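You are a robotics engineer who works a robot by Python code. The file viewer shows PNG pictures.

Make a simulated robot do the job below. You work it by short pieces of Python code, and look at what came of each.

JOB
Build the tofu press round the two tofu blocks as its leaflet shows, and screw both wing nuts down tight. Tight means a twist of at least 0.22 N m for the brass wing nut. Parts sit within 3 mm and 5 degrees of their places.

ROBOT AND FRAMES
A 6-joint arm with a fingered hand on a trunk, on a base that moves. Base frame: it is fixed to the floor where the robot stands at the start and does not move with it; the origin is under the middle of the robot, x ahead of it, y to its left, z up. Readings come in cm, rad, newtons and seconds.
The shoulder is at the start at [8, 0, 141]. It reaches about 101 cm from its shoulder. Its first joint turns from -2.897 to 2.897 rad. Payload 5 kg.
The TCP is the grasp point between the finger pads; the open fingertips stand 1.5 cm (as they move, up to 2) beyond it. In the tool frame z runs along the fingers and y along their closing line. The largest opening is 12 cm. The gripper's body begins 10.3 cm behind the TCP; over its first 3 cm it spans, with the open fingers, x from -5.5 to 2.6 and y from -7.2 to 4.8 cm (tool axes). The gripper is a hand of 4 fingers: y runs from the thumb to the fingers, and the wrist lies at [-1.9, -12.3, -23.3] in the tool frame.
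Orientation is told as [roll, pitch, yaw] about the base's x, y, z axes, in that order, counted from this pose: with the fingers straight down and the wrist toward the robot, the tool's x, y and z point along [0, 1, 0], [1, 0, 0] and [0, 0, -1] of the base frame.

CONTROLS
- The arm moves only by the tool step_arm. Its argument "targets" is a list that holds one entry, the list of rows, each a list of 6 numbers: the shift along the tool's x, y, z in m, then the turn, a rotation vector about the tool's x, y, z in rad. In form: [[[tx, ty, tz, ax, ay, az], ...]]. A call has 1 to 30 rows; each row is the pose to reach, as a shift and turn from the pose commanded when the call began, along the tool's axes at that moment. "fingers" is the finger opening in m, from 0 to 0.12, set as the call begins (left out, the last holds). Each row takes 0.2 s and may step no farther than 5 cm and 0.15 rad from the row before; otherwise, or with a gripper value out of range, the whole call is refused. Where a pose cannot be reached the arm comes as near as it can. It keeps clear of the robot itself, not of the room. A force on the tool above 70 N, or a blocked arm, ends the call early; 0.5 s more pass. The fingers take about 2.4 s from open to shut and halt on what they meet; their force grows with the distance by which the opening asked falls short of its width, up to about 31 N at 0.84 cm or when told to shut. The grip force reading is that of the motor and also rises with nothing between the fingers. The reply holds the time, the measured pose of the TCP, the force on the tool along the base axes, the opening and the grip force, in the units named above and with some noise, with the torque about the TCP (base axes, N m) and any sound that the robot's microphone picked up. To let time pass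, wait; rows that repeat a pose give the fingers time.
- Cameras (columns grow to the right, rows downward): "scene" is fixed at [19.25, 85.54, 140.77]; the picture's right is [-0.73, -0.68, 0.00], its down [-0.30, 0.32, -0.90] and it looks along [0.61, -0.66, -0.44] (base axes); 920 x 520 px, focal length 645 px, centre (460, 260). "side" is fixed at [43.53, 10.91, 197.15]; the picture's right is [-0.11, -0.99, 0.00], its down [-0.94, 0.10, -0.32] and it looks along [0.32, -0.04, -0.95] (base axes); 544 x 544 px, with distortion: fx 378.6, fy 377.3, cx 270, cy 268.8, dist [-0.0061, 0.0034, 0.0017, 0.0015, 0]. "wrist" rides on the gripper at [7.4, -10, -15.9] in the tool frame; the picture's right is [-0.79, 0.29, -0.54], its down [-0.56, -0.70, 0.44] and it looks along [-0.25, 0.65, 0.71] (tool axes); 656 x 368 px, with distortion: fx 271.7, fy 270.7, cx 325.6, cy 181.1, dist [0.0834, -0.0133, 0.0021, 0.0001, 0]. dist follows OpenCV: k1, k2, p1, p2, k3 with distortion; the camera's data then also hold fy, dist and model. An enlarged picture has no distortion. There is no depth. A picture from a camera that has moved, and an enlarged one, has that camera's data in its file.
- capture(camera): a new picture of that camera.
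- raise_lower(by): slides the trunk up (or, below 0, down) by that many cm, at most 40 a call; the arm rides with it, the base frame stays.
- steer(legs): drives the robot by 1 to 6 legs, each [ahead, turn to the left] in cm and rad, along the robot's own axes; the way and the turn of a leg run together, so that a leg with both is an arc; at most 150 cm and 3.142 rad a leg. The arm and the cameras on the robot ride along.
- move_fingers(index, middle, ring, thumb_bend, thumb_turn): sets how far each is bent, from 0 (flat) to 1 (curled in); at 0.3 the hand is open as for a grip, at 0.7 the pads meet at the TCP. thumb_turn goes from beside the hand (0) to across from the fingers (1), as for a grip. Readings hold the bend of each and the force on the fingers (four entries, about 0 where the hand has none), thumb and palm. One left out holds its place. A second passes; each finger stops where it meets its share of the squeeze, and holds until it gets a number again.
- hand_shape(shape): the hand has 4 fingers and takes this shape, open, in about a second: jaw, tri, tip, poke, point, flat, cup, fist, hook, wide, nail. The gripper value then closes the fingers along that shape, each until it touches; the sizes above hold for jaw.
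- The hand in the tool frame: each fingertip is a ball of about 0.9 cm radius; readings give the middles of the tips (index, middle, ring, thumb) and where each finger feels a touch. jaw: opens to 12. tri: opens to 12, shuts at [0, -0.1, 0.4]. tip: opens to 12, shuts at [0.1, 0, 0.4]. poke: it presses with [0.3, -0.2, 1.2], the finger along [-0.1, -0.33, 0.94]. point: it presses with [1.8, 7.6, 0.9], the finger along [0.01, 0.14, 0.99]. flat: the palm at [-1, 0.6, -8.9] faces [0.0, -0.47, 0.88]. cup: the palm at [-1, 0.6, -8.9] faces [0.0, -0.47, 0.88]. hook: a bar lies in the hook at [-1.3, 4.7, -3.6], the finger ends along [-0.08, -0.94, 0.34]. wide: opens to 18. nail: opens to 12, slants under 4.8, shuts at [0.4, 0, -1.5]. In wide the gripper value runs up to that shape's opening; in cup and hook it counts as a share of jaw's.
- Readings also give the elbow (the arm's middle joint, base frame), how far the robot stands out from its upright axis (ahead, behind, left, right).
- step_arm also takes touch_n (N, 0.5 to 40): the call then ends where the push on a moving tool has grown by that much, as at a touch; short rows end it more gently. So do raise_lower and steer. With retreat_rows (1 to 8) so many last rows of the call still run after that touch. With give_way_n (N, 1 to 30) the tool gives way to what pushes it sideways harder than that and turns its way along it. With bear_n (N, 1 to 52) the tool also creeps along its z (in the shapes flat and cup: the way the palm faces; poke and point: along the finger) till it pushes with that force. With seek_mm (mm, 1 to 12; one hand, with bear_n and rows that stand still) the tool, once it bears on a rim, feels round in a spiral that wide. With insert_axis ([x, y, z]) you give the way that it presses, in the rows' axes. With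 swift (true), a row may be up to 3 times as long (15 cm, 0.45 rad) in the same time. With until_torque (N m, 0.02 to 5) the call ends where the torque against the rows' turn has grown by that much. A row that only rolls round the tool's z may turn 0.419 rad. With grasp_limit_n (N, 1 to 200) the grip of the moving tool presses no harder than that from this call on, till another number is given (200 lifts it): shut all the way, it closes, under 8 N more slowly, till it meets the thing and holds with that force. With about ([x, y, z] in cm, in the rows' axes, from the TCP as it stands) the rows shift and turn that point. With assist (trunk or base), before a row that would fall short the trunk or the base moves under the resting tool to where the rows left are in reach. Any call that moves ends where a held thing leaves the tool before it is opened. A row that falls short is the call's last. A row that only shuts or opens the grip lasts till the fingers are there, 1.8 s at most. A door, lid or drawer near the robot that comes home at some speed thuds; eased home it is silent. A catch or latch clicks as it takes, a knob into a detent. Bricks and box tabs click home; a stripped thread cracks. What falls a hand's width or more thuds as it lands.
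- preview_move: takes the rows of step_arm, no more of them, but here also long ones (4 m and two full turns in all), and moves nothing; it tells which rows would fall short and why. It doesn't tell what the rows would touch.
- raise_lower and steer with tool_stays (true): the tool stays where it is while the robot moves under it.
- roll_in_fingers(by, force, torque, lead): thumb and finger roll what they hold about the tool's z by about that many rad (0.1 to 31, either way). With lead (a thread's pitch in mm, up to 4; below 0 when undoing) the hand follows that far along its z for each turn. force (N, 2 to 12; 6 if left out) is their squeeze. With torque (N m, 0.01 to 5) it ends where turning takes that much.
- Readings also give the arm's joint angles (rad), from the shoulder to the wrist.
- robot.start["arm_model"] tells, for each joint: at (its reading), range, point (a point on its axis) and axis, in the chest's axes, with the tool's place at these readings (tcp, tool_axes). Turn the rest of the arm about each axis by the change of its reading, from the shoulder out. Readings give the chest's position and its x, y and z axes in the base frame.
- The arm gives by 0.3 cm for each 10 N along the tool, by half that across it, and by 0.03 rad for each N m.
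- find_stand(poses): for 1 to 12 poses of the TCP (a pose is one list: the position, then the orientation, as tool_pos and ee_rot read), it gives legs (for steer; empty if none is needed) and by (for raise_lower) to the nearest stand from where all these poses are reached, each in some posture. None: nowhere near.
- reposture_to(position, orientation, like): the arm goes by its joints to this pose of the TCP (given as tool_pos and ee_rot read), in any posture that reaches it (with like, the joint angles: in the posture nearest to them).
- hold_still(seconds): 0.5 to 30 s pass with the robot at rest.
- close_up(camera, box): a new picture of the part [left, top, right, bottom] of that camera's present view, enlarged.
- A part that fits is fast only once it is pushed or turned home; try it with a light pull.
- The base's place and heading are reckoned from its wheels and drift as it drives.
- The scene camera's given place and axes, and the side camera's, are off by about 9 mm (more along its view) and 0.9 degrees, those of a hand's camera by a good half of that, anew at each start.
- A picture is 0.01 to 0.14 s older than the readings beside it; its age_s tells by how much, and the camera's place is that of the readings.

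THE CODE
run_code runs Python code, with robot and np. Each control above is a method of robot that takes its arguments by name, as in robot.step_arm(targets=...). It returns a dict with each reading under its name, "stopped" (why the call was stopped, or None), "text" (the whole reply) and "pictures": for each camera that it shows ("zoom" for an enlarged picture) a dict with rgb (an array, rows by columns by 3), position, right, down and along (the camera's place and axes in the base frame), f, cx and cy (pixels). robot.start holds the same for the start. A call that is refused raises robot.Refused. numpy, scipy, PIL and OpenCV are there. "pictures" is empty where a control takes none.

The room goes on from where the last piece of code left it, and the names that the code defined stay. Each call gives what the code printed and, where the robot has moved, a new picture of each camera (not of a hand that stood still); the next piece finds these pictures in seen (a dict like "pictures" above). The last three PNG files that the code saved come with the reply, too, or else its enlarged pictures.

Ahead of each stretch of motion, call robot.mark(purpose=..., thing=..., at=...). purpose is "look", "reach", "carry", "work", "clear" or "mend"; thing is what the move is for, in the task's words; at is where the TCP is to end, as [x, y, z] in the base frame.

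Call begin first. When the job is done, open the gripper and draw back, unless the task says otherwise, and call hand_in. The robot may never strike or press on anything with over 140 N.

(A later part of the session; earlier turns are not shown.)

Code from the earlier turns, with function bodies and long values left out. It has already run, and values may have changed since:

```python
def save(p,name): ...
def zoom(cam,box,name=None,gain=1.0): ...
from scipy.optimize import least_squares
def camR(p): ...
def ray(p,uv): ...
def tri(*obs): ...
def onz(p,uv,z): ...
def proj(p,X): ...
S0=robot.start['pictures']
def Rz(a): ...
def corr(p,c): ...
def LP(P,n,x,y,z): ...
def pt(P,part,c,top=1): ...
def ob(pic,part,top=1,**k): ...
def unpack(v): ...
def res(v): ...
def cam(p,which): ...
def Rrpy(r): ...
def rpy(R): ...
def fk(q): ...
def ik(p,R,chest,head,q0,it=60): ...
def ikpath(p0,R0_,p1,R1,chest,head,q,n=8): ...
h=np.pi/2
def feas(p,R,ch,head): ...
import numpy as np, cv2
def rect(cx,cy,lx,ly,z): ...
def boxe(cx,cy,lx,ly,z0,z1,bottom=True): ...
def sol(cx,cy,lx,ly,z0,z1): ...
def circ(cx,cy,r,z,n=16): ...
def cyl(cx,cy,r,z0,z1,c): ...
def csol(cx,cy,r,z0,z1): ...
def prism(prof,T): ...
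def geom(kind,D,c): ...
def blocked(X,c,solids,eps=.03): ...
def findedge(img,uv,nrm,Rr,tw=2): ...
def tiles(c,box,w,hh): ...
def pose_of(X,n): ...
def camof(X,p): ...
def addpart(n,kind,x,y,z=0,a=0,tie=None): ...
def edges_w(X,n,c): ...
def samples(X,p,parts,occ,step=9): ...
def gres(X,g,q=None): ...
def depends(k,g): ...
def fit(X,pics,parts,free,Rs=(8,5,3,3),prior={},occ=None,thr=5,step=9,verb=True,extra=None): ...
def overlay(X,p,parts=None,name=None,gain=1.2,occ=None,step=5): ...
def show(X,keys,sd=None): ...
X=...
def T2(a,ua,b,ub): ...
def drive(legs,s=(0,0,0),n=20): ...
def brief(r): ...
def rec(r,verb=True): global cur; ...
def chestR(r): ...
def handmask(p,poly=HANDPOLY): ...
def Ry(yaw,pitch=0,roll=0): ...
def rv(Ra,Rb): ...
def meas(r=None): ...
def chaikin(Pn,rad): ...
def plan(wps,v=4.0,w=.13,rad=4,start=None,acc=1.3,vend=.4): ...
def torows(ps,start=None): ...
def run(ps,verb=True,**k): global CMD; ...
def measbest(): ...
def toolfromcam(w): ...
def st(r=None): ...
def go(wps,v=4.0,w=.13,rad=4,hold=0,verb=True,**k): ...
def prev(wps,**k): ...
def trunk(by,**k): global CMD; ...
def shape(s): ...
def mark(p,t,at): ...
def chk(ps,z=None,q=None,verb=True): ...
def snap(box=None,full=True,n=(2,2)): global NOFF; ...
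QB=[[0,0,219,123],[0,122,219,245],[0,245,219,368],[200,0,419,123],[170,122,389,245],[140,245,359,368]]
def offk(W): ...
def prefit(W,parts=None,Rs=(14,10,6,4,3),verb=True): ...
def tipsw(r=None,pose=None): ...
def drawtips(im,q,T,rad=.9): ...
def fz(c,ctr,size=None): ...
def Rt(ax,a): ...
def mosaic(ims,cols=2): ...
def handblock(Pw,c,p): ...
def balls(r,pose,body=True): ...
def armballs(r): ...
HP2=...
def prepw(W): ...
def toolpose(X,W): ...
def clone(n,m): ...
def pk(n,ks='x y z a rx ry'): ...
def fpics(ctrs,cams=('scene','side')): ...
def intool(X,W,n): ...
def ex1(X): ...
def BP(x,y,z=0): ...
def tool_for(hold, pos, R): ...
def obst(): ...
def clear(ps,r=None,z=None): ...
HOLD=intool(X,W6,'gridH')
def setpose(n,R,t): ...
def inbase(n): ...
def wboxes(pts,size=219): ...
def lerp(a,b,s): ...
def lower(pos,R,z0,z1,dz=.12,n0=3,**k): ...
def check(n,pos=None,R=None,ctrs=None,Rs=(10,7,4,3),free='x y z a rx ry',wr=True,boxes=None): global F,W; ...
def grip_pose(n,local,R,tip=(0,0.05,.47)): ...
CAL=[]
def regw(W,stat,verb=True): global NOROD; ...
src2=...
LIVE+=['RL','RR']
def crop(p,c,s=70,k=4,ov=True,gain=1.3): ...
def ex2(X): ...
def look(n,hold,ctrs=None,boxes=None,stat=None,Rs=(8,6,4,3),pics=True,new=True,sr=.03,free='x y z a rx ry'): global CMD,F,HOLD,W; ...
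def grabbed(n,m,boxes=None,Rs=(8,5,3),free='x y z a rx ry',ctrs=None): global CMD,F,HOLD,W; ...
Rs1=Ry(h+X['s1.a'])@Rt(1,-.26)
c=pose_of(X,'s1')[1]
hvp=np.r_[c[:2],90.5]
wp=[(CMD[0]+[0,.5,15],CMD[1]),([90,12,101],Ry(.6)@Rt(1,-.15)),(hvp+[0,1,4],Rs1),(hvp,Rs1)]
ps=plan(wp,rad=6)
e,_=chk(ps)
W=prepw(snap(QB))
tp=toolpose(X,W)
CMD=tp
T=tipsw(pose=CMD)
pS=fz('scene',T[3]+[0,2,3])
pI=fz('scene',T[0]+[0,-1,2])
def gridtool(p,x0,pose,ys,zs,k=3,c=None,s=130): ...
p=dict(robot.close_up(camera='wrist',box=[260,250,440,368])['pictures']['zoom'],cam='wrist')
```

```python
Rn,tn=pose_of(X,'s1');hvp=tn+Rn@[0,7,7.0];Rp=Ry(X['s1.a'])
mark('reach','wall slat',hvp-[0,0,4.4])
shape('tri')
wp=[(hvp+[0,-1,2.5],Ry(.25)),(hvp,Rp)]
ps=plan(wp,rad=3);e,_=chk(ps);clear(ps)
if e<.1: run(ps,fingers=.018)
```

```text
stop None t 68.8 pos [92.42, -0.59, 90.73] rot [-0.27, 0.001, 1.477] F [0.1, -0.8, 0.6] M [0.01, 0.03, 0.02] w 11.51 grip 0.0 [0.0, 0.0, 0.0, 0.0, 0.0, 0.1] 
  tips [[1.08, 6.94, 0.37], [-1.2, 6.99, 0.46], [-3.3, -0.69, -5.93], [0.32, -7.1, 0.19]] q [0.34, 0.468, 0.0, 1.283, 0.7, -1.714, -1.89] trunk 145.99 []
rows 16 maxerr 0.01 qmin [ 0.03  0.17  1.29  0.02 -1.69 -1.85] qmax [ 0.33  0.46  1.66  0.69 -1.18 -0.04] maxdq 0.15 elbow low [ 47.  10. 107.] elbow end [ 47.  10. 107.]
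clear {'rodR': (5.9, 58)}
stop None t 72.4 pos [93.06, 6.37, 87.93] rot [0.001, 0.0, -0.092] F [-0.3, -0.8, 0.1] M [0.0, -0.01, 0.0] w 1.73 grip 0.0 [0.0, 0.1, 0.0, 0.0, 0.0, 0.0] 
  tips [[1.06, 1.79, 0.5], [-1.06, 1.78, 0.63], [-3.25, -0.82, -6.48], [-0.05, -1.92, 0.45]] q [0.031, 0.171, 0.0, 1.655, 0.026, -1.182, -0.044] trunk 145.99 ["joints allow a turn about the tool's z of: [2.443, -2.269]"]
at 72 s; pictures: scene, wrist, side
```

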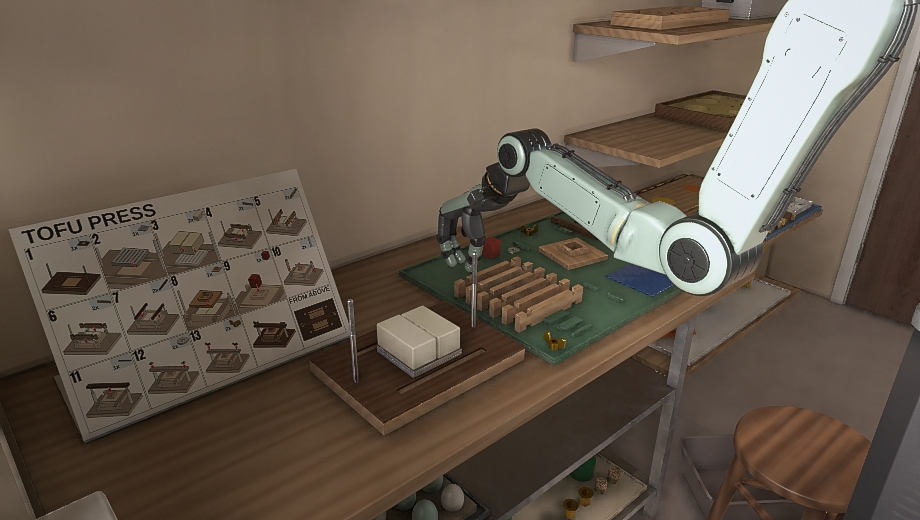

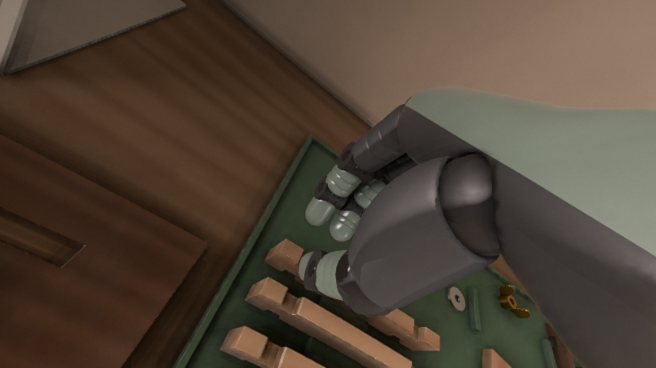

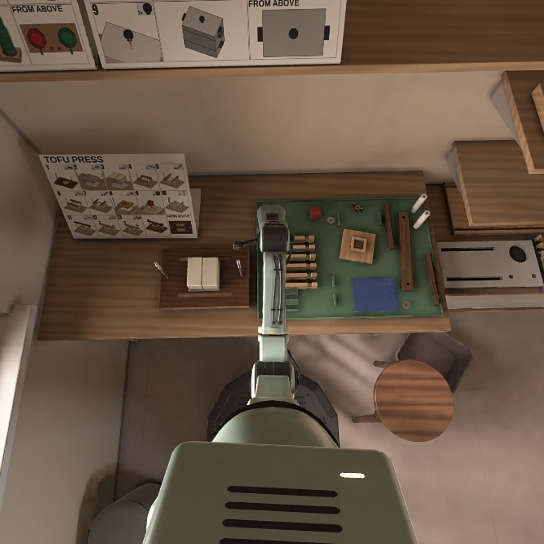

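```python
QS=[[200,180,419,303],[170,245,389,368],[0,190,219,313],[380,245,599,368]]
W=prepw(snap(QS));regw(W,[n for n in LIVE if n!='tray']);tp=toolpose(X,W);print(tp[0],rpy(tp[1]),CMD[0]);CMD=tp
T=tipsw(pose=CMD)
pS=fz('scene',CMD[0]+[0,0,2])
def gridtool(p,x0,pose,ys,zs,k=3,c=None,s=130):
    im=crop(p,c,s,k,False,1.8);u0=proj(camof(X,p),c)[0].astype(int)-s
    for y in ys:
        for z in zs:
            u=(proj(camof(X,p),pose[1]@np.array([x0,y,z])+pose[0])[0]-u0)*k
            cv2.circle(im,(int(u[0]),int(u[1])),2,(0,255,255),-1)
            if y%2==0 and z%2==0:cv2.putText(im,f'{y},{z}',(int(u[0])+2,int(u[1])-2),0,.4,(255,255,0),1)
    return im
save(gridtool(pS,0,CMD,range(-7,8),range(-8,3),c=CMD[0]+[0,0,2],k=4,s=140),'a.png')
p=dict(robot.close_up(camera='wrist',box=[260,170,420,310])['pictures']['zoom'],cam='wrist');save(drawtips(np.clip(p['rgb']*1.4,0,255).astype(np.uint8),camof(X,p),tipsw(pose=toolfromcam(p))),'c.png')
```

```text
n 566 med 0.27 inl 0.98
o20.0=0.000  o20.1=0.138  o20.2=-0.020  o20.3=0.001  o20.4=0.000  o20.5=0.001
[92.902  6.378 87.952] [ 0.     0.003 -0.092] [93.052  6.369 87.982]
at 72 s; pictures: a.png, c.png
```

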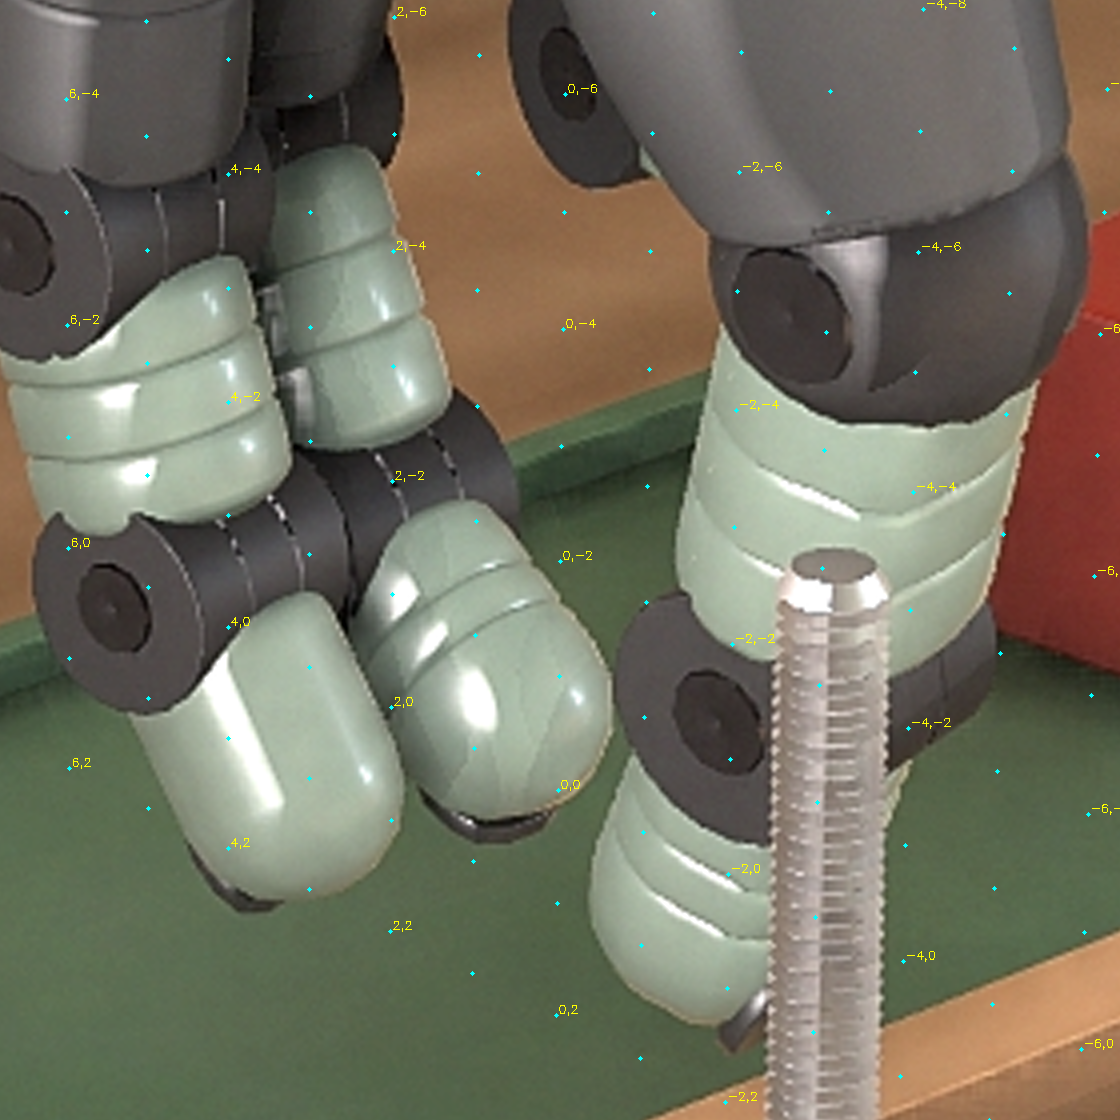

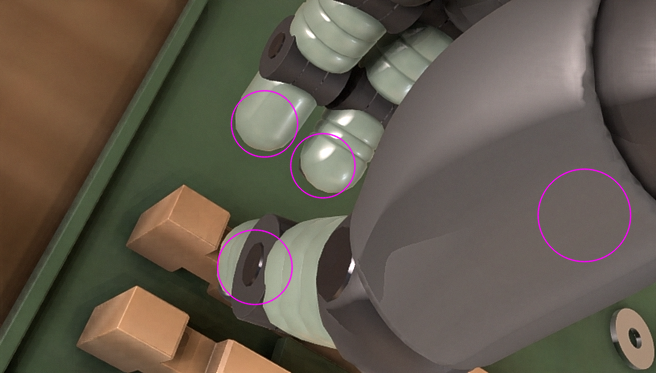

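```python
pw=dict(p,off=W[0]['off'],offc=W[0]['offc']);qw=camof(X,pw);qs=camof(X,pS)
u0=proj(qs,CMD[0]+[0,0,2])[0].astype(int)-140
sil={'thumb':([(597,850),(591,905),(610,968),(650,1008),(700,1023)],[(219,257),(222,270),(224,238)]),
'index':([(260,898),(310,897),(365,865),(400,805),(402,770)],[(236,120),(240,138),(262,151),(283,145),(293,133)]),
'middle':([(410,770),(450,808),(500,815),(560,793),(600,745),(612,700)],[(301,160),(304,178),(325,191),(345,185),(353,172)])}
for (n,(a,b)),t0 in zip(sil.items(),T[[3,0,1]]):
    rays=[ray(qs,u0+(np.array(u)+.5)/4) for u in a]+[ray(qw,np.array(u)+.5) for u in b]
    s=least_squares(lambda v:[np.linalg.norm(np.cross(v[:3]-o,d))-v[3] for o,d in rays],np.r_[t0,.85])
    print(n,CMD[1].T@(s.x[:3]-CMD[0]),round(s.x[3],3),np.abs(s.fun).max().round(3))
print(cur['fingertips'])
for i in range(1,7):print(i,pose_of(X,f's{i}')[1],X[f's{i}.a'])
```

```text
thumb [-0.039 -1.724  0.354] 0.945 0.029
index [1.119 1.867 0.359] 0.845 0.054
middle [-1.034  1.821  0.333] 0.818 0.078
[[1.06, 1.79, 0.5], [-1.06, 1.78, 0.63], [-3.25, -0.82, -6.48], [-0.05, -1.92, 0.45]]
1 [92.385 -0.6   80.982] -0.09539615339115175
2 [89.196 -0.292 80.982] -0.09537480780013191
3 [86.006  0.016 80.982] -0.09523192677046417
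4 [82.817  0.321 80.982] -0.09525116258748538
5 [79.628  0.621 80.982] -0.09524515477939346
6 [76.442  0.93  80.982] -0.09478240241066901
at 72 s; pictures: none, as the robot has not moved
```

```python
AL=.17
def slat_grip(n,s=7.05,depth=.55,al=AL):
    Rn,tn=pose_of(X,n);R=Ry(X[n+'.a'])@Rt(0,al)
    return (tn+Rz(X[n+'.a'])@np.array([-1.6,s,X['sH']-depth])-R@np.array([-.04,-1.65,.35]),R)
g=slat_grip('s1');print(g[0],rpy(g[1]),g[0]+g[1]@[1.1,1.73,.35])
mark('reach','wall slat',g[0])
go([(g[0]+[0,0,2.6],g[1]),(g[0]+[0,0,1.7],g[1])],v=1.2,w=.06,rad=.5,fingers=.015)
W=prepw(snap(QS));regw(W,[n for n in LIVE if n!='tray']);tp=toolpose(X,W);print(tp[0],rpy(tp[1]),CMD[0],rpy(CMD[1]));CMD=tp
def inpart(n,pts):
    Rn,tn=pose_of(X,n);return (np.atleast_2d(pts)-tn)@Rn
print(inpart('s1',tipsw(pose=CMD)))
p=fz('scene',CMD[0]);save(np.clip(p['rgb']*1.4,0,255).astype(np.uint8),'a.png');save(mosaic([overlay(X,p,step=10) for p in W[1:3]]),'c.png')
```

```text
[93.145  6.45  83.646] [-0.     0.17  -0.095] [94.888  7.388 83.008]
stop None t 73.7 pos [93.05, 6.46, 85.53] rot [-0.002, 0.171, -0.097] F [0.4, 1.4, 0.0] M [0.02, 0.02, -0.01] w 1.57 grip 0.1 [0.1, 0.0, 0.0, 0.0, 0.1, 0.0] 
  tips [[1.07, 1.58, 0.58], [-1.04, 1.7, 0.6], [-3.25, -0.82, -6.48], [-0.03, -1.8, 0.32]] q [0.023, 0.276, 0.0, 1.487, 0.01, -1.288, -0.026] trunk 145.99 ["joints allow a turn about the tool's z of: [1.92, -1.571]"]
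n 432 med 0.27 inl 0.96
o21.0=0.056  o21.1=0.031  o21.2=-0.007  o21.3=-0.001  o21.4=0.000  o21.5=-0.000
[93.083  6.487 85.371] [-0.004  0.172 -0.1  ] [93.145  6.45  85.346] [-0.     0.17  -0.095]
[[ 1.482  8.182  3.543]
 [ 1.588  6.071  3.511]
 [ 0.31   3.893 10.926]
 [-1.808  7.098  4.383]]
at 74 s; pictures: scene, wrist, side, a.png, c.png
```

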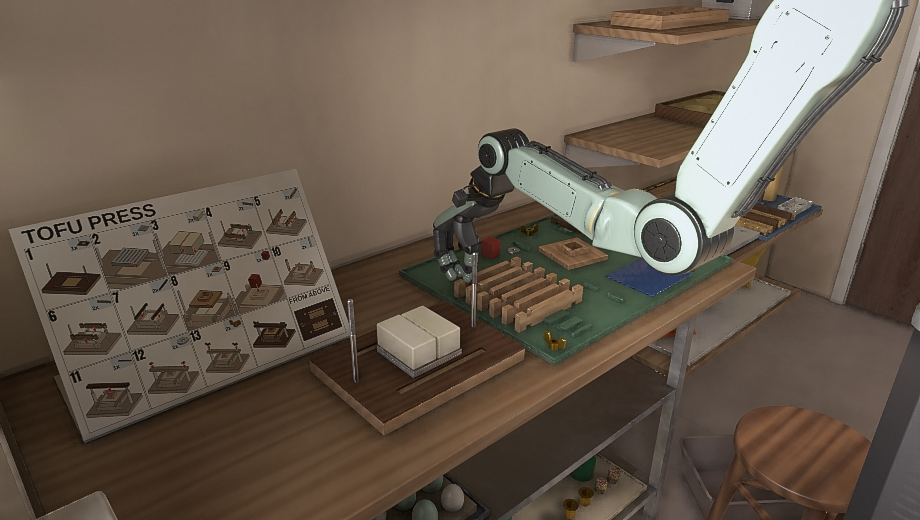

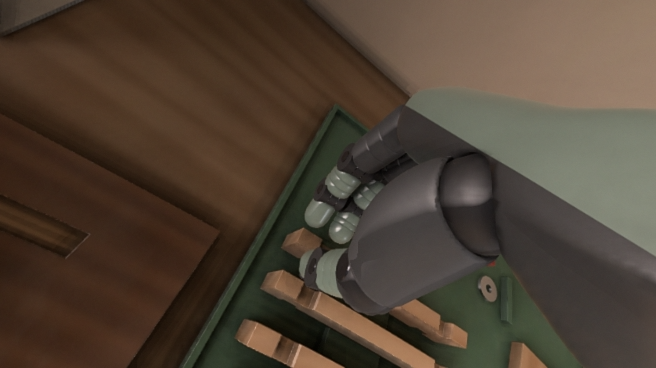

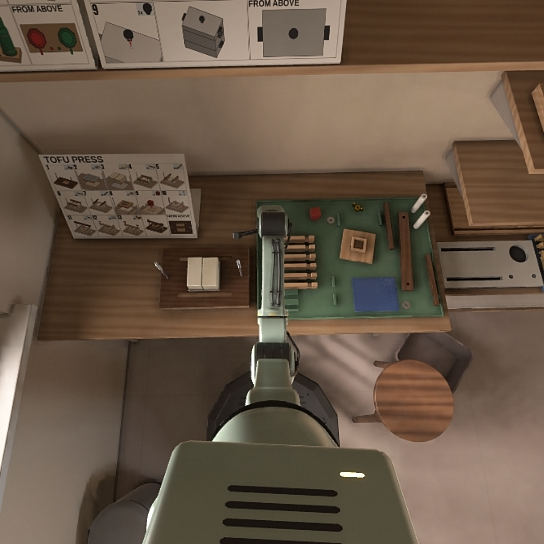

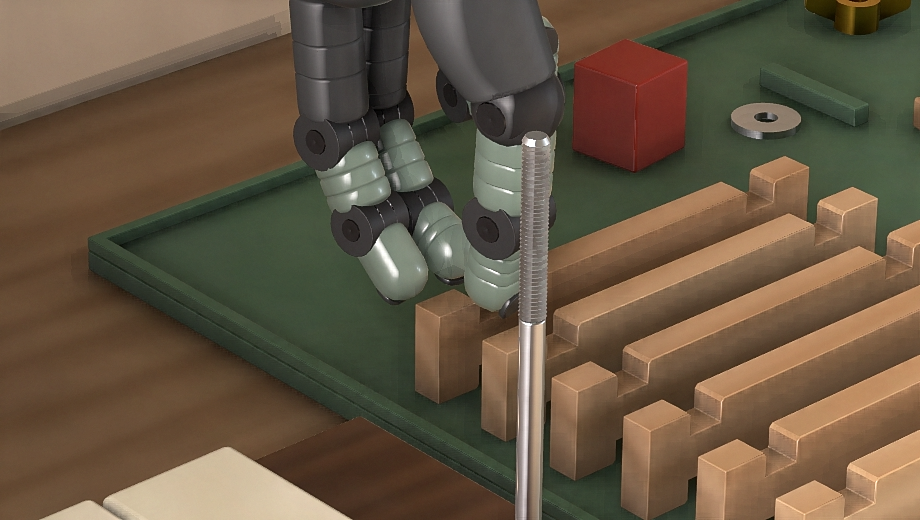

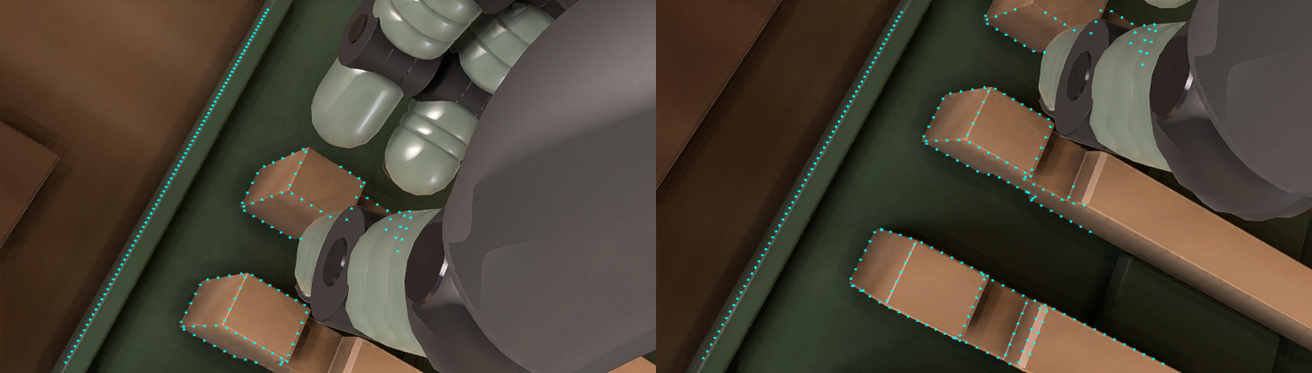

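```python
def descend(g,dz=.35,**k):
    n=max(2,int(np.ceil(np.linalg.norm(CMD[0]-g[0])/dz)));a=(np.r_[g[0][:2],CMD[0][2]],g[1]);c0=CMD
    ps=[]
    for i in range(1,n+1):
        p_,R_=lerp(c0,a,min(1,i/2));ps.append((np.r_[p_[:2],c0[0][2]+(g[0][2]-c0[0][2])*i/n],R_))
    return run(ps,**k)
r=descend(g,touch_n=4)
p=fz('scene',CMD[0]);save(np.clip(p['rgb']*1.4,0,255).astype(np.uint8),'b.png')
if not r['stopped']:
    run([g]*3,fingers=0,grasp_limit_n=20)
    grabbed('s1','A1',boxes=QS,ctrs=[pose_of(X,'s1')[1]+[0,2,2]])
    save(overlay(X,F[0],step=10),'a.png');save(mosaic([overlay(X,p,step=10) for p in W[1:]]),'c.png')
```

```text
stop None t 75.1 pos [93.21, 6.5, 83.52] rot [-0.002, 0.171, -0.097] F [-0.1, 0.5, -0.1] M [-0.01, 0.04, 0.0] w 1.57 grip 0.1 [0.1, 0.0, 0.0, 0.0, 0.1, 0.0] 
  tips [[1.07, 1.58, 0.58], [-1.04, 1.7, 0.6], [-3.25, -0.82, -6.48], [-0.03, -1.8, 0.32]] q [0.023, 0.274, 0.0, 1.436, 0.01, -1.236, -0.028] trunk 145.99 ["joints allow a turn about the tool's z of: [1.745, -1.396]"]
stop None t 76.6 pos [93.2, 6.51, 83.51] rot [-0.002, 0.171, -0.097] F [-0.7, 1.2, -0.3] M [0.0, 0.0, 0.01] w 0.87 grip 19.9 [8.9, 8.8, 0.0, 0.0, 17.5, 0.0] 
  tips [[1.04, 1.25, 0.44], [-1.1, 1.31, 0.4], [-3.18, -0.87, -7.43], [0.04, -1.25, 0.29]] q [0.023, 0.274, 0.0, 1.436, 0.01, -1.236, -0.028] trunk 145.99 ['mean force: [0.06, -0.07, -0.11]', 'touch: [[1.03, 0.53, 0.53], [-1.1, 0.59, 0.39], -, [-0.02, -0.57, 0.3]]', "joints allow a turn about the tool's z of: [1.745, -1.396]"]
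n 347 med 0.33 inl 0.92
o22.0=-0.072  o22.1=0.072  o22.2=0.110  o22.3=-0.000  o22.4=0.000  o22.5=0.001
n 271 med 0.39 inl 0.9
moved [-0.03   0.028  0.095] 0.016 0.011 0.098 tool [93.162  6.46  83.572] [-0.002  0.171 -0.098] cmd [93.145  6.45  83.646] [-0.     0.17  -0.095]
hold [-7.071  0.309  2.496]
at 77 s; pictures: scene, wrist, side, b.png, a.png, c.png
```

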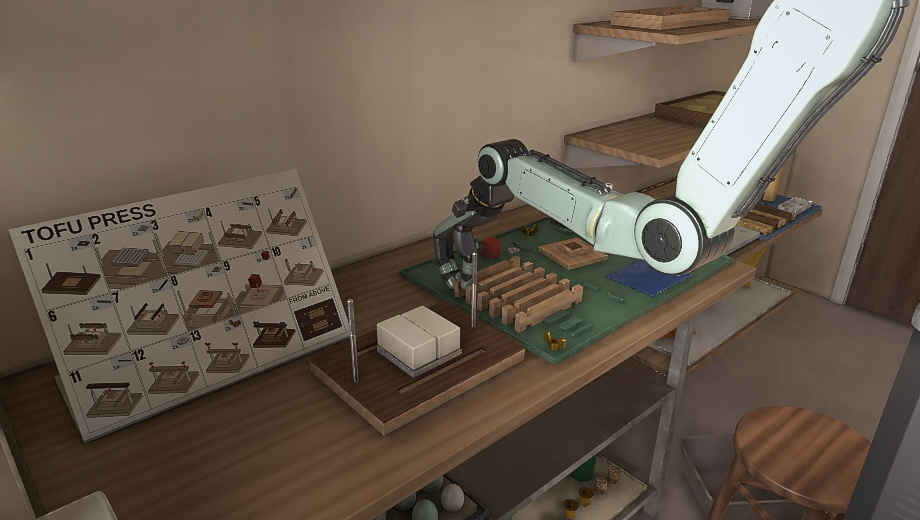

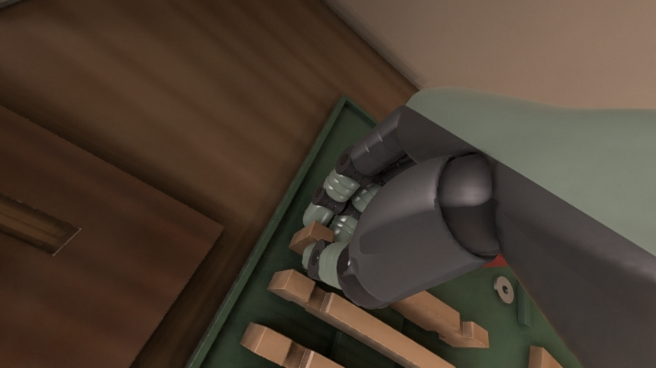

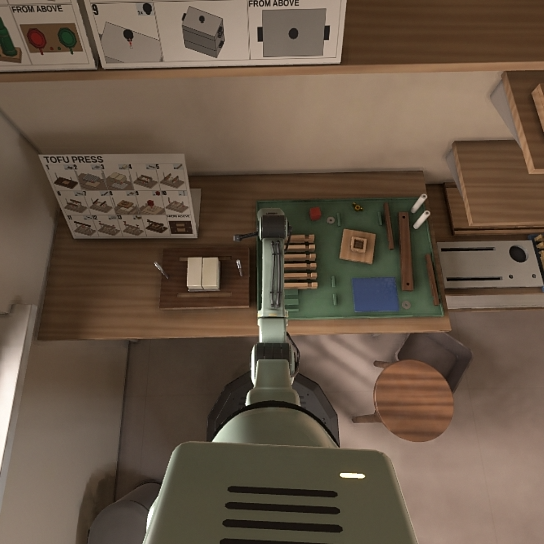

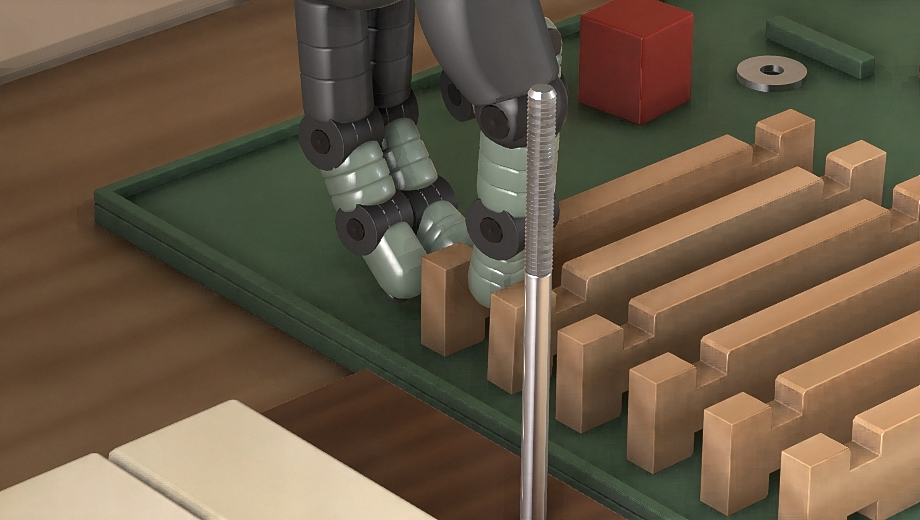

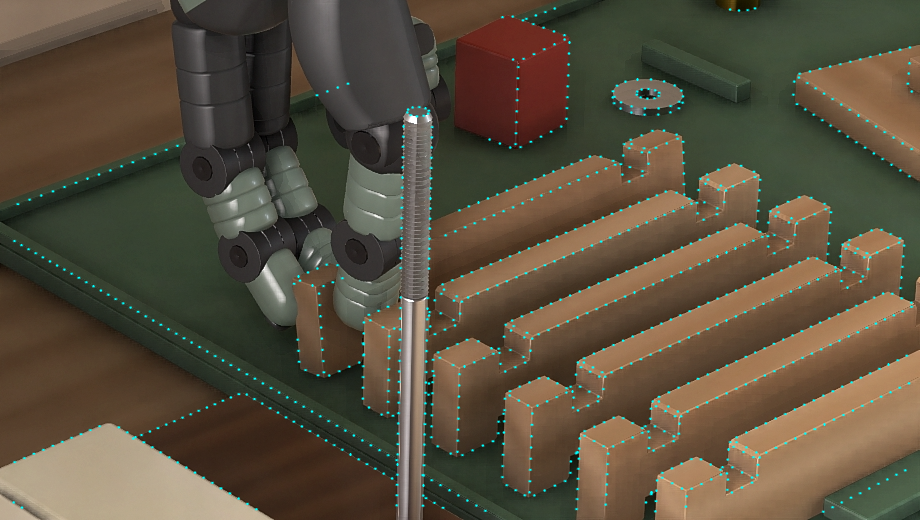

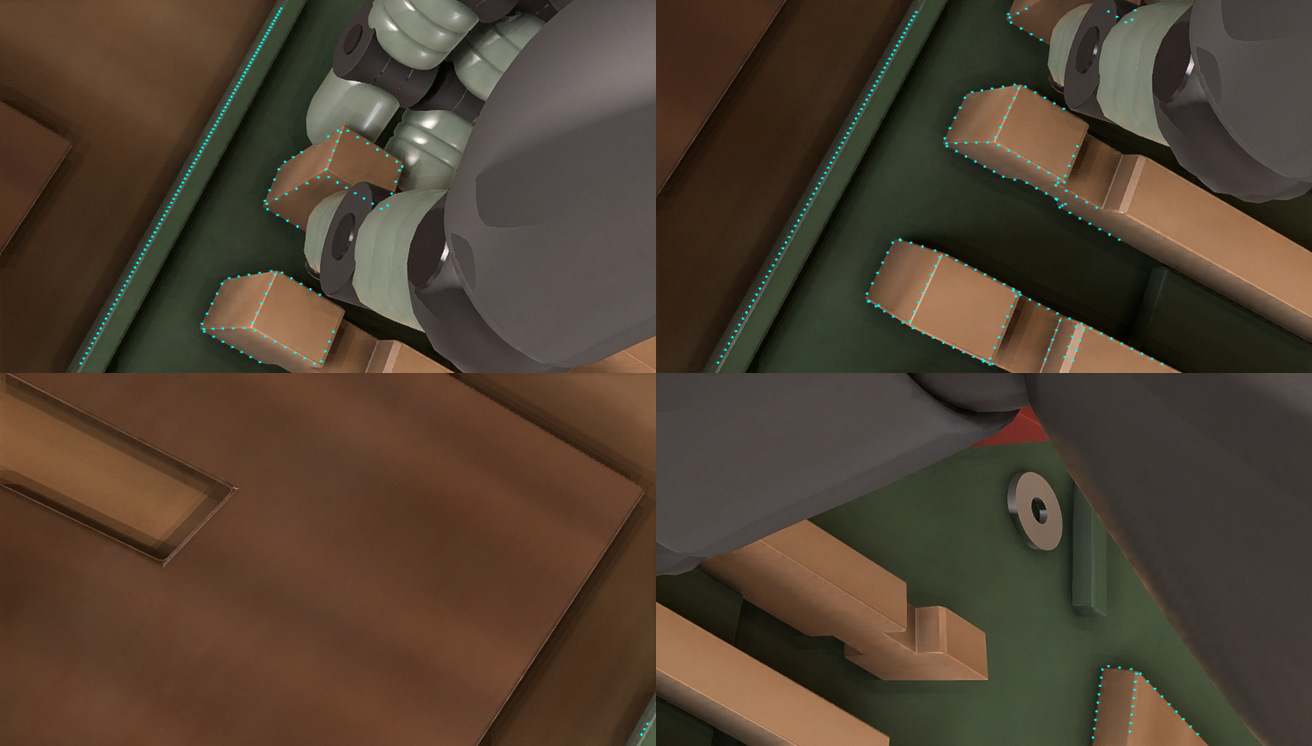

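```python
src2=src2.replace("        if ((E.reshape(-1,3)-c)@q['along']).min()<1:continue\n        a,b=proj(q,E[:,0]),proj(q,E[:,1]);L=np.linalg.norm(b-a,axis=1);k=",
"        dp=(E-c)@q['along']\n        if dp.max()<3:continue\n        a,b=proj(q,E[:,0]),proj(q,E[:,1]);L=np.linalg.norm(b-a,axis=1);L=np.where(dp.min(1)<3,np.linalg.norm(E[:,0]-E[:,1],axis=1)*q['f']/18,L);k=")
open('vis2.py','w').write(src2);exec(src2)
sd=camof(X,dict(S0['side'],cam='side'));sc=camof(X,dict(S0['scene'],cam='scene'))
LF=[tri((sd,a),(sc,b)) for a,b in(((199,238),(352,336)),((187,154),(297,169)),((72,238),(85,442)),((39,154),(9,229)))]
for l in LF:print(l)
SH=[tri((sd,a),(sc,b))[0] for a,b in(((463,225),(657,158)),((453,142),(564,135)),((517,160),(671,32)),((502,72),(571,24)))];print(SH)
def obst():
    O={}
    for n in('RL','RR'):O[n]=[(pose_of(X,n)[1]+[0,0,z],.4) for z in np.linspace(0,X['rodH']-.3,14)]
    for n in('u1','u2'):
        if n in LIVE:O[n]=[(pose_of(X,n)[1]+[0,0,z],.95) for z in np.linspace(1,8.8,8)]
    O['shelf']=[(SH[i]+(SH[i+1]-SH[i])*u+[.8,-d,-.8],.9) for i in(0,2) for u in np.linspace(0,1,20) for d in(.8,4,8,12)]
    a,b,c,d=[l[0] for l in LF];O['leaflet']=[(a+(b-a)*u+(c-a)*v,.4) for u in np.linspace(0,1,14) for v in np.linspace(0,1,20)]
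    return O
HP3=np.array([(656,106),(425,83),(402,97),(347,140),(317,183),(300,212),(303,227),(320,224),(333,233),(332,239),(317,239),(299,254),(302,277),(320,288),(343,300),(372,312),(441,289),(499,260),(571,368),(656,368)],float)
def prepw(W):
    for p in W:
        p['parts']=list(LIVE)
        if p['rd']['gripper_width']<2.2 and p['rd']['shape']=='tri':handmask(p,HP3);p.pop('tips',None)
        else:handmask(p,HP2);p['tips']=[b for i,b in enumerate(balls(p['rd'],toolfromcam(p),False)) if i<35]
    return W
prepw(W);look('A1',HOLD,new=False,Rs=(5,4,3),pics=False)
Rb=Rz(X['base.a'])
hv=tool_for(HOLD,BP(X['gx']+.3,0,3.0),Rb);print(hv[0],rpy(hv[1]))
wp=[(CMD[0]+[0,0,8],CMD[1]),([93,22,93],hv[1]),(hv[0]+[0,0,5],hv[1]),hv]
ps=plan(wp,v=3.2,rad=4);e,_=chk(ps);clear(ps);clear([tool_for(HOLD,BP(X['gx'],0,-.4),Rb)])
```

```text
(array([97.89 , 29.197, 79.961]), np.float64(0.12913497503732455))
(array([112.724,  27.128, 106.288]), np.float64(0.2536478566585346))
(array([102.287,  71.434,  80.936]), np.float64(0.3445902407665261))
(array([117.616,  69.307, 106.612]), np.float64(0.044209168677640236))
[array([ 84.558, -50.169,  97.735]), array([114.209, -56.063,  96.395]), array([ 86.612, -50.184, 125.367]), array([114.292, -55.683, 124.181])]
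n 1163 med 0.21 inl 0.95
o22.0=-0.075  o22.1=0.074  o22.2=0.144  o22.3=-0.000  o22.4=0.000  o22.5=-0.000
n 458 med 0.34 inl 0.95
tool [93.159  6.462 83.606] [-0.002  0.171 -0.1  ] cmd [93.162  6.46  83.572] [-0.002  0.171 -0.098]
hold shift [-0.027 -0.034  0.046] [-0.001  0.044 -0.004]
in base [ 12.047 -27.143  -1.832] [0.001 0.143 0.01 ] sd [0.012 0.016 0.016 0.001 0.002 0.005]
[89.812 34.044 88.441] [-0.002  0.028 -0.109]
rows 15 maxerr 0.01 qmin [-0.59  0.23  1.47 -0.34 -1.44 -0.03] qmax [ 0.02  0.29  1.73  0.01 -1.27  0.6 ] maxdq 0.08 elbow low [ 49.  14. 107.] elbow end [ 48.  18. 107.]
clear {'RR': (5.3, 37), 'RL': (2.1, 39)}
clear {'RL': (1.9, 39)}
at 77 s; pictures: none, as the robot has not moved
```

```python
mark('carry','wall slat',tool_for(HOLD,BP(X['gx'],0,-.4),Rb)[0])
wp=[(CMD[0]+[0,0,8],CMD[1]),([93,22,93],hv[1]),(hv[0]+[.3,0,5],hv[1]),hv]
ps=plan(wp,v=3.2,rad=4,acc=1.);run(ps)
QA=[[200,180,419,303],[380,245,599,368],[60,60,279,183],[60,190,279,313]]
def slatctrs(n): Rn,tn=pose_of(X,n);return [tn+Rn@[0,0,1.5]]
look('A1',HOLD,boxes=QA,ctrs=[BP(X['gx'],0,3)],Rs=(14,10,7,4,3),pics=2)
```

```text
stop None t 80.3 pos [89.79, 34.12, 88.48] rot [0.004, 0.026, -0.105] F [-0.5, -1.0, 0.3] M [0.01, 0.0, -0.02] w 0.87 grip 20.0 [9.0, 8.5, 0.0, 0.1, 17.4, 0.1] 
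  tips [[1.1, 1.21, 0.43], [-1.1, 1.31, 0.4], [-3.28, -0.46, -7.8], [0.04, -1.25, 0.29]] q [-0.585, 0.23, 0.0, 1.599, -0.337, -1.306, 0.59] trunk 145.99 ['touch: [[1.13, 0.6, 0.49], [-1.07, 0.75, 0.38], -, [-0.05, -0.59, 0.3]]', "joints allow a turn about the tool's z of: [1.745, -2.443]"]
n 831 med 0.37 inl 0.95
o23.0=-0.031  o23.1=0.130  o23.2=0.002  o23.3=-0.002  o23.4=0.000  o23.5=-0.001
n 544 med 0.34 inl 0.96
tool [89.695 34.066 88.417] [ 0.003  0.027 -0.107] cmd [89.812 34.044 88.441] [-0.002  0.028 -0.109]
hold shift [0.06  0.    0.114] [0.02  0.011 0.005]
in base [6.309 0.082 2.83 ] [0.025 0.009 0.007] sd [0.014 0.015 0.015 0.001 0.002 0.004]
at 80 s; pictures: scene, wrist, side, a.png, c.png, b.png
```

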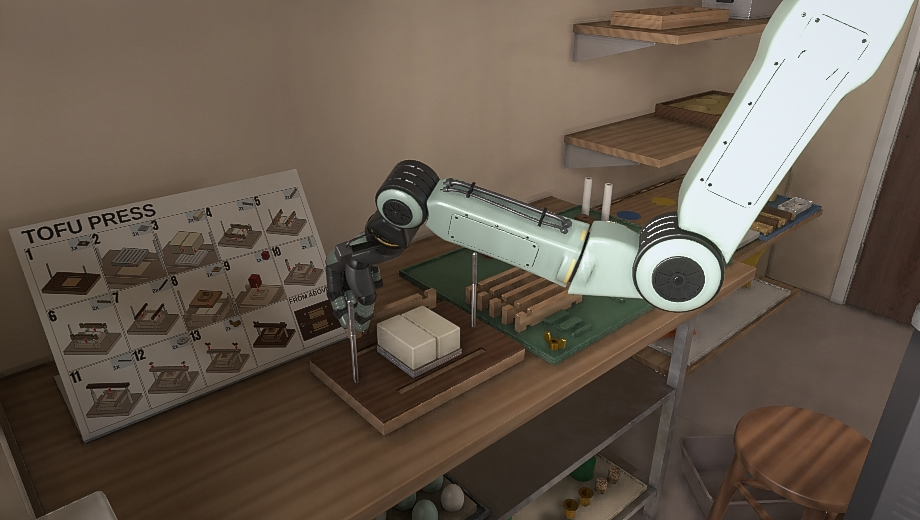

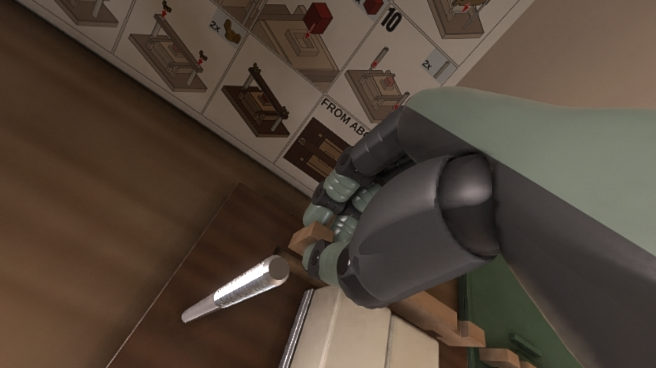

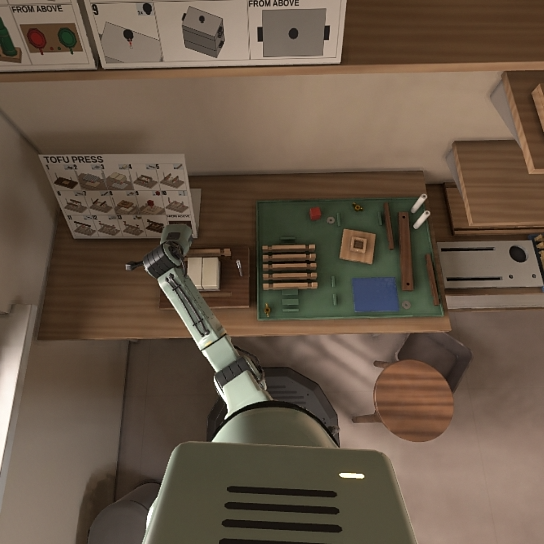

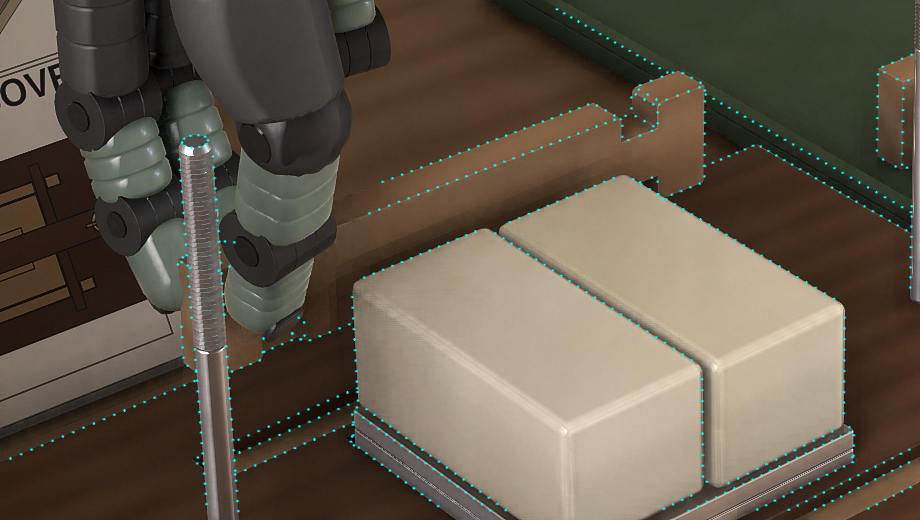

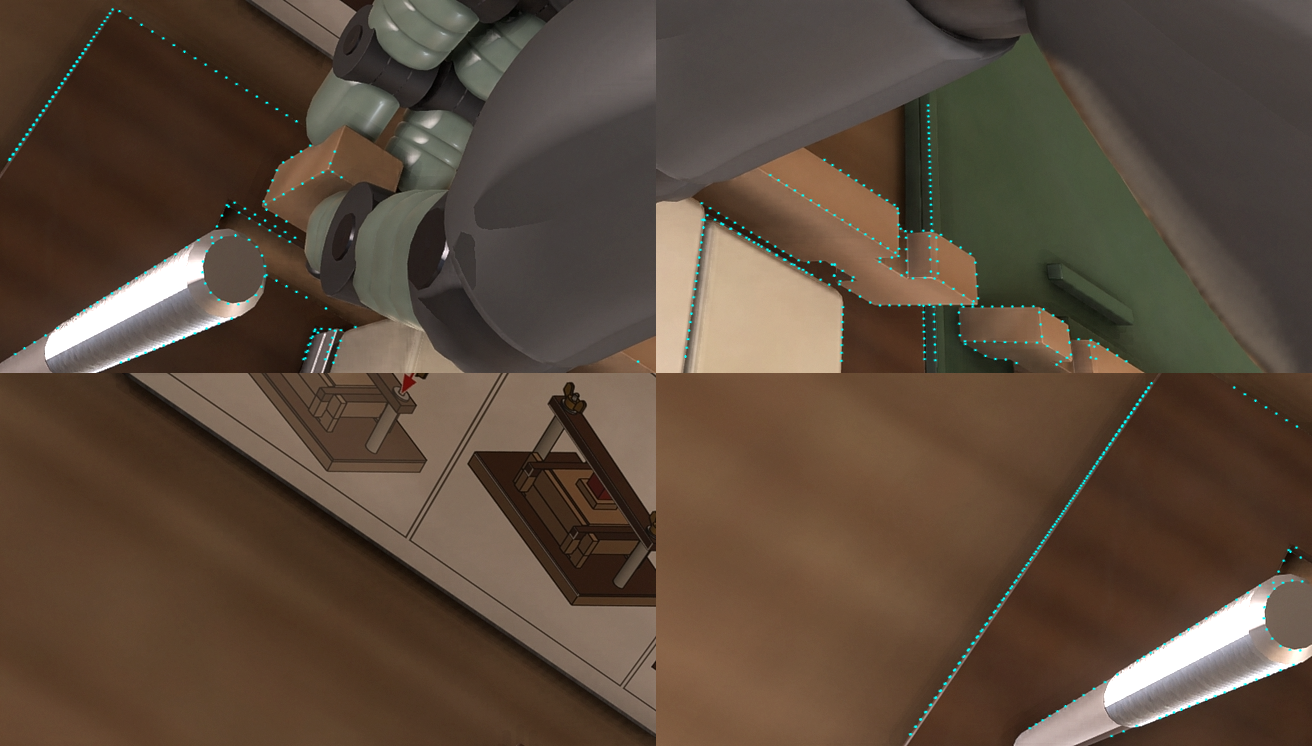

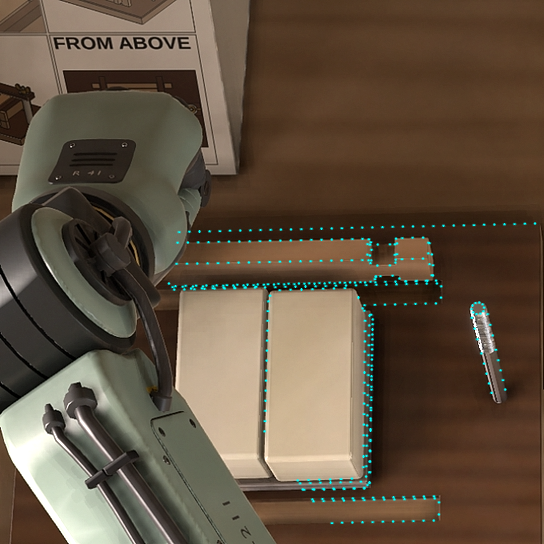

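```python
tg=BP(X['gx'],0,0)
def approach(pos,R,z,**k):
    a=tool_for(HOLD,np.array(pos)+[0,0,z],R);d=CMD[0][2]-a[0][2]
    return go([(a[0]+[0,0,d*.45],a[1]),a],v=1.0,w=.04,rad=.3,acc=.5,vend=.2,**k)
approach(tg,Rb,.3)
QA=[[200,180,419,303],[380,245,599,368],[100,150,319,273]]
look('A1',HOLD,boxes=QA,ctrs=[BP(X['gx'],0,2)],Rs=(6,4,3),pics=2)
```

```text
stop None t 81.5 pos [89.58, 34.01, 85.79] rot [-0.023, 0.015, -0.106] F [0.6, 0.3, -0.4] M [0.04, -0.03, 0.02] w 0.93 grip 20.7 [9.3, 9.2, 0.0, 0.1, 18.4, 0.1] 
  tips [[1.1, 1.21, 0.43], [-1.1, 1.31, 0.4], [-3.28, -0.46, -7.8], [0.17, -1.35, 0.32]] q [-0.6, 0.222, 0.0, 1.527, -0.38, -1.239, 0.628] trunk 145.99 ['touch: [[1.05, 0.68, 0.45], [-1.11, 0.61, 0.45], -, [0.06, -0.65, 0.17]]', "joints allow a turn about the tool's z of: [1.571, -2.443]"]
n 877 med 0.42 inl 0.97
o24.0=0.225  o24.1=-0.023  o24.2=0.006  o24.3=0.001  o24.4=-0.001  o24.5=0.000
n 348 med 0.26 inl 0.97
tool [89.554 33.983 85.718] [-0.024  0.015 -0.108] cmd [89.52  34.066 85.71 ] [-0.022  0.017 -0.114]
hold shift [ 0.045 -0.11  -0.008] [ 0.004 -0.    -0.008]
in base [ 6.089 -0.037  0.331] [ 0.002 -0.002 -0.002] sd [0.029 0.02  0.02  0.002 0.002 0.009]
at 82 s; pictures: scene, wrist, side, a.png, c.png, b.png
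```

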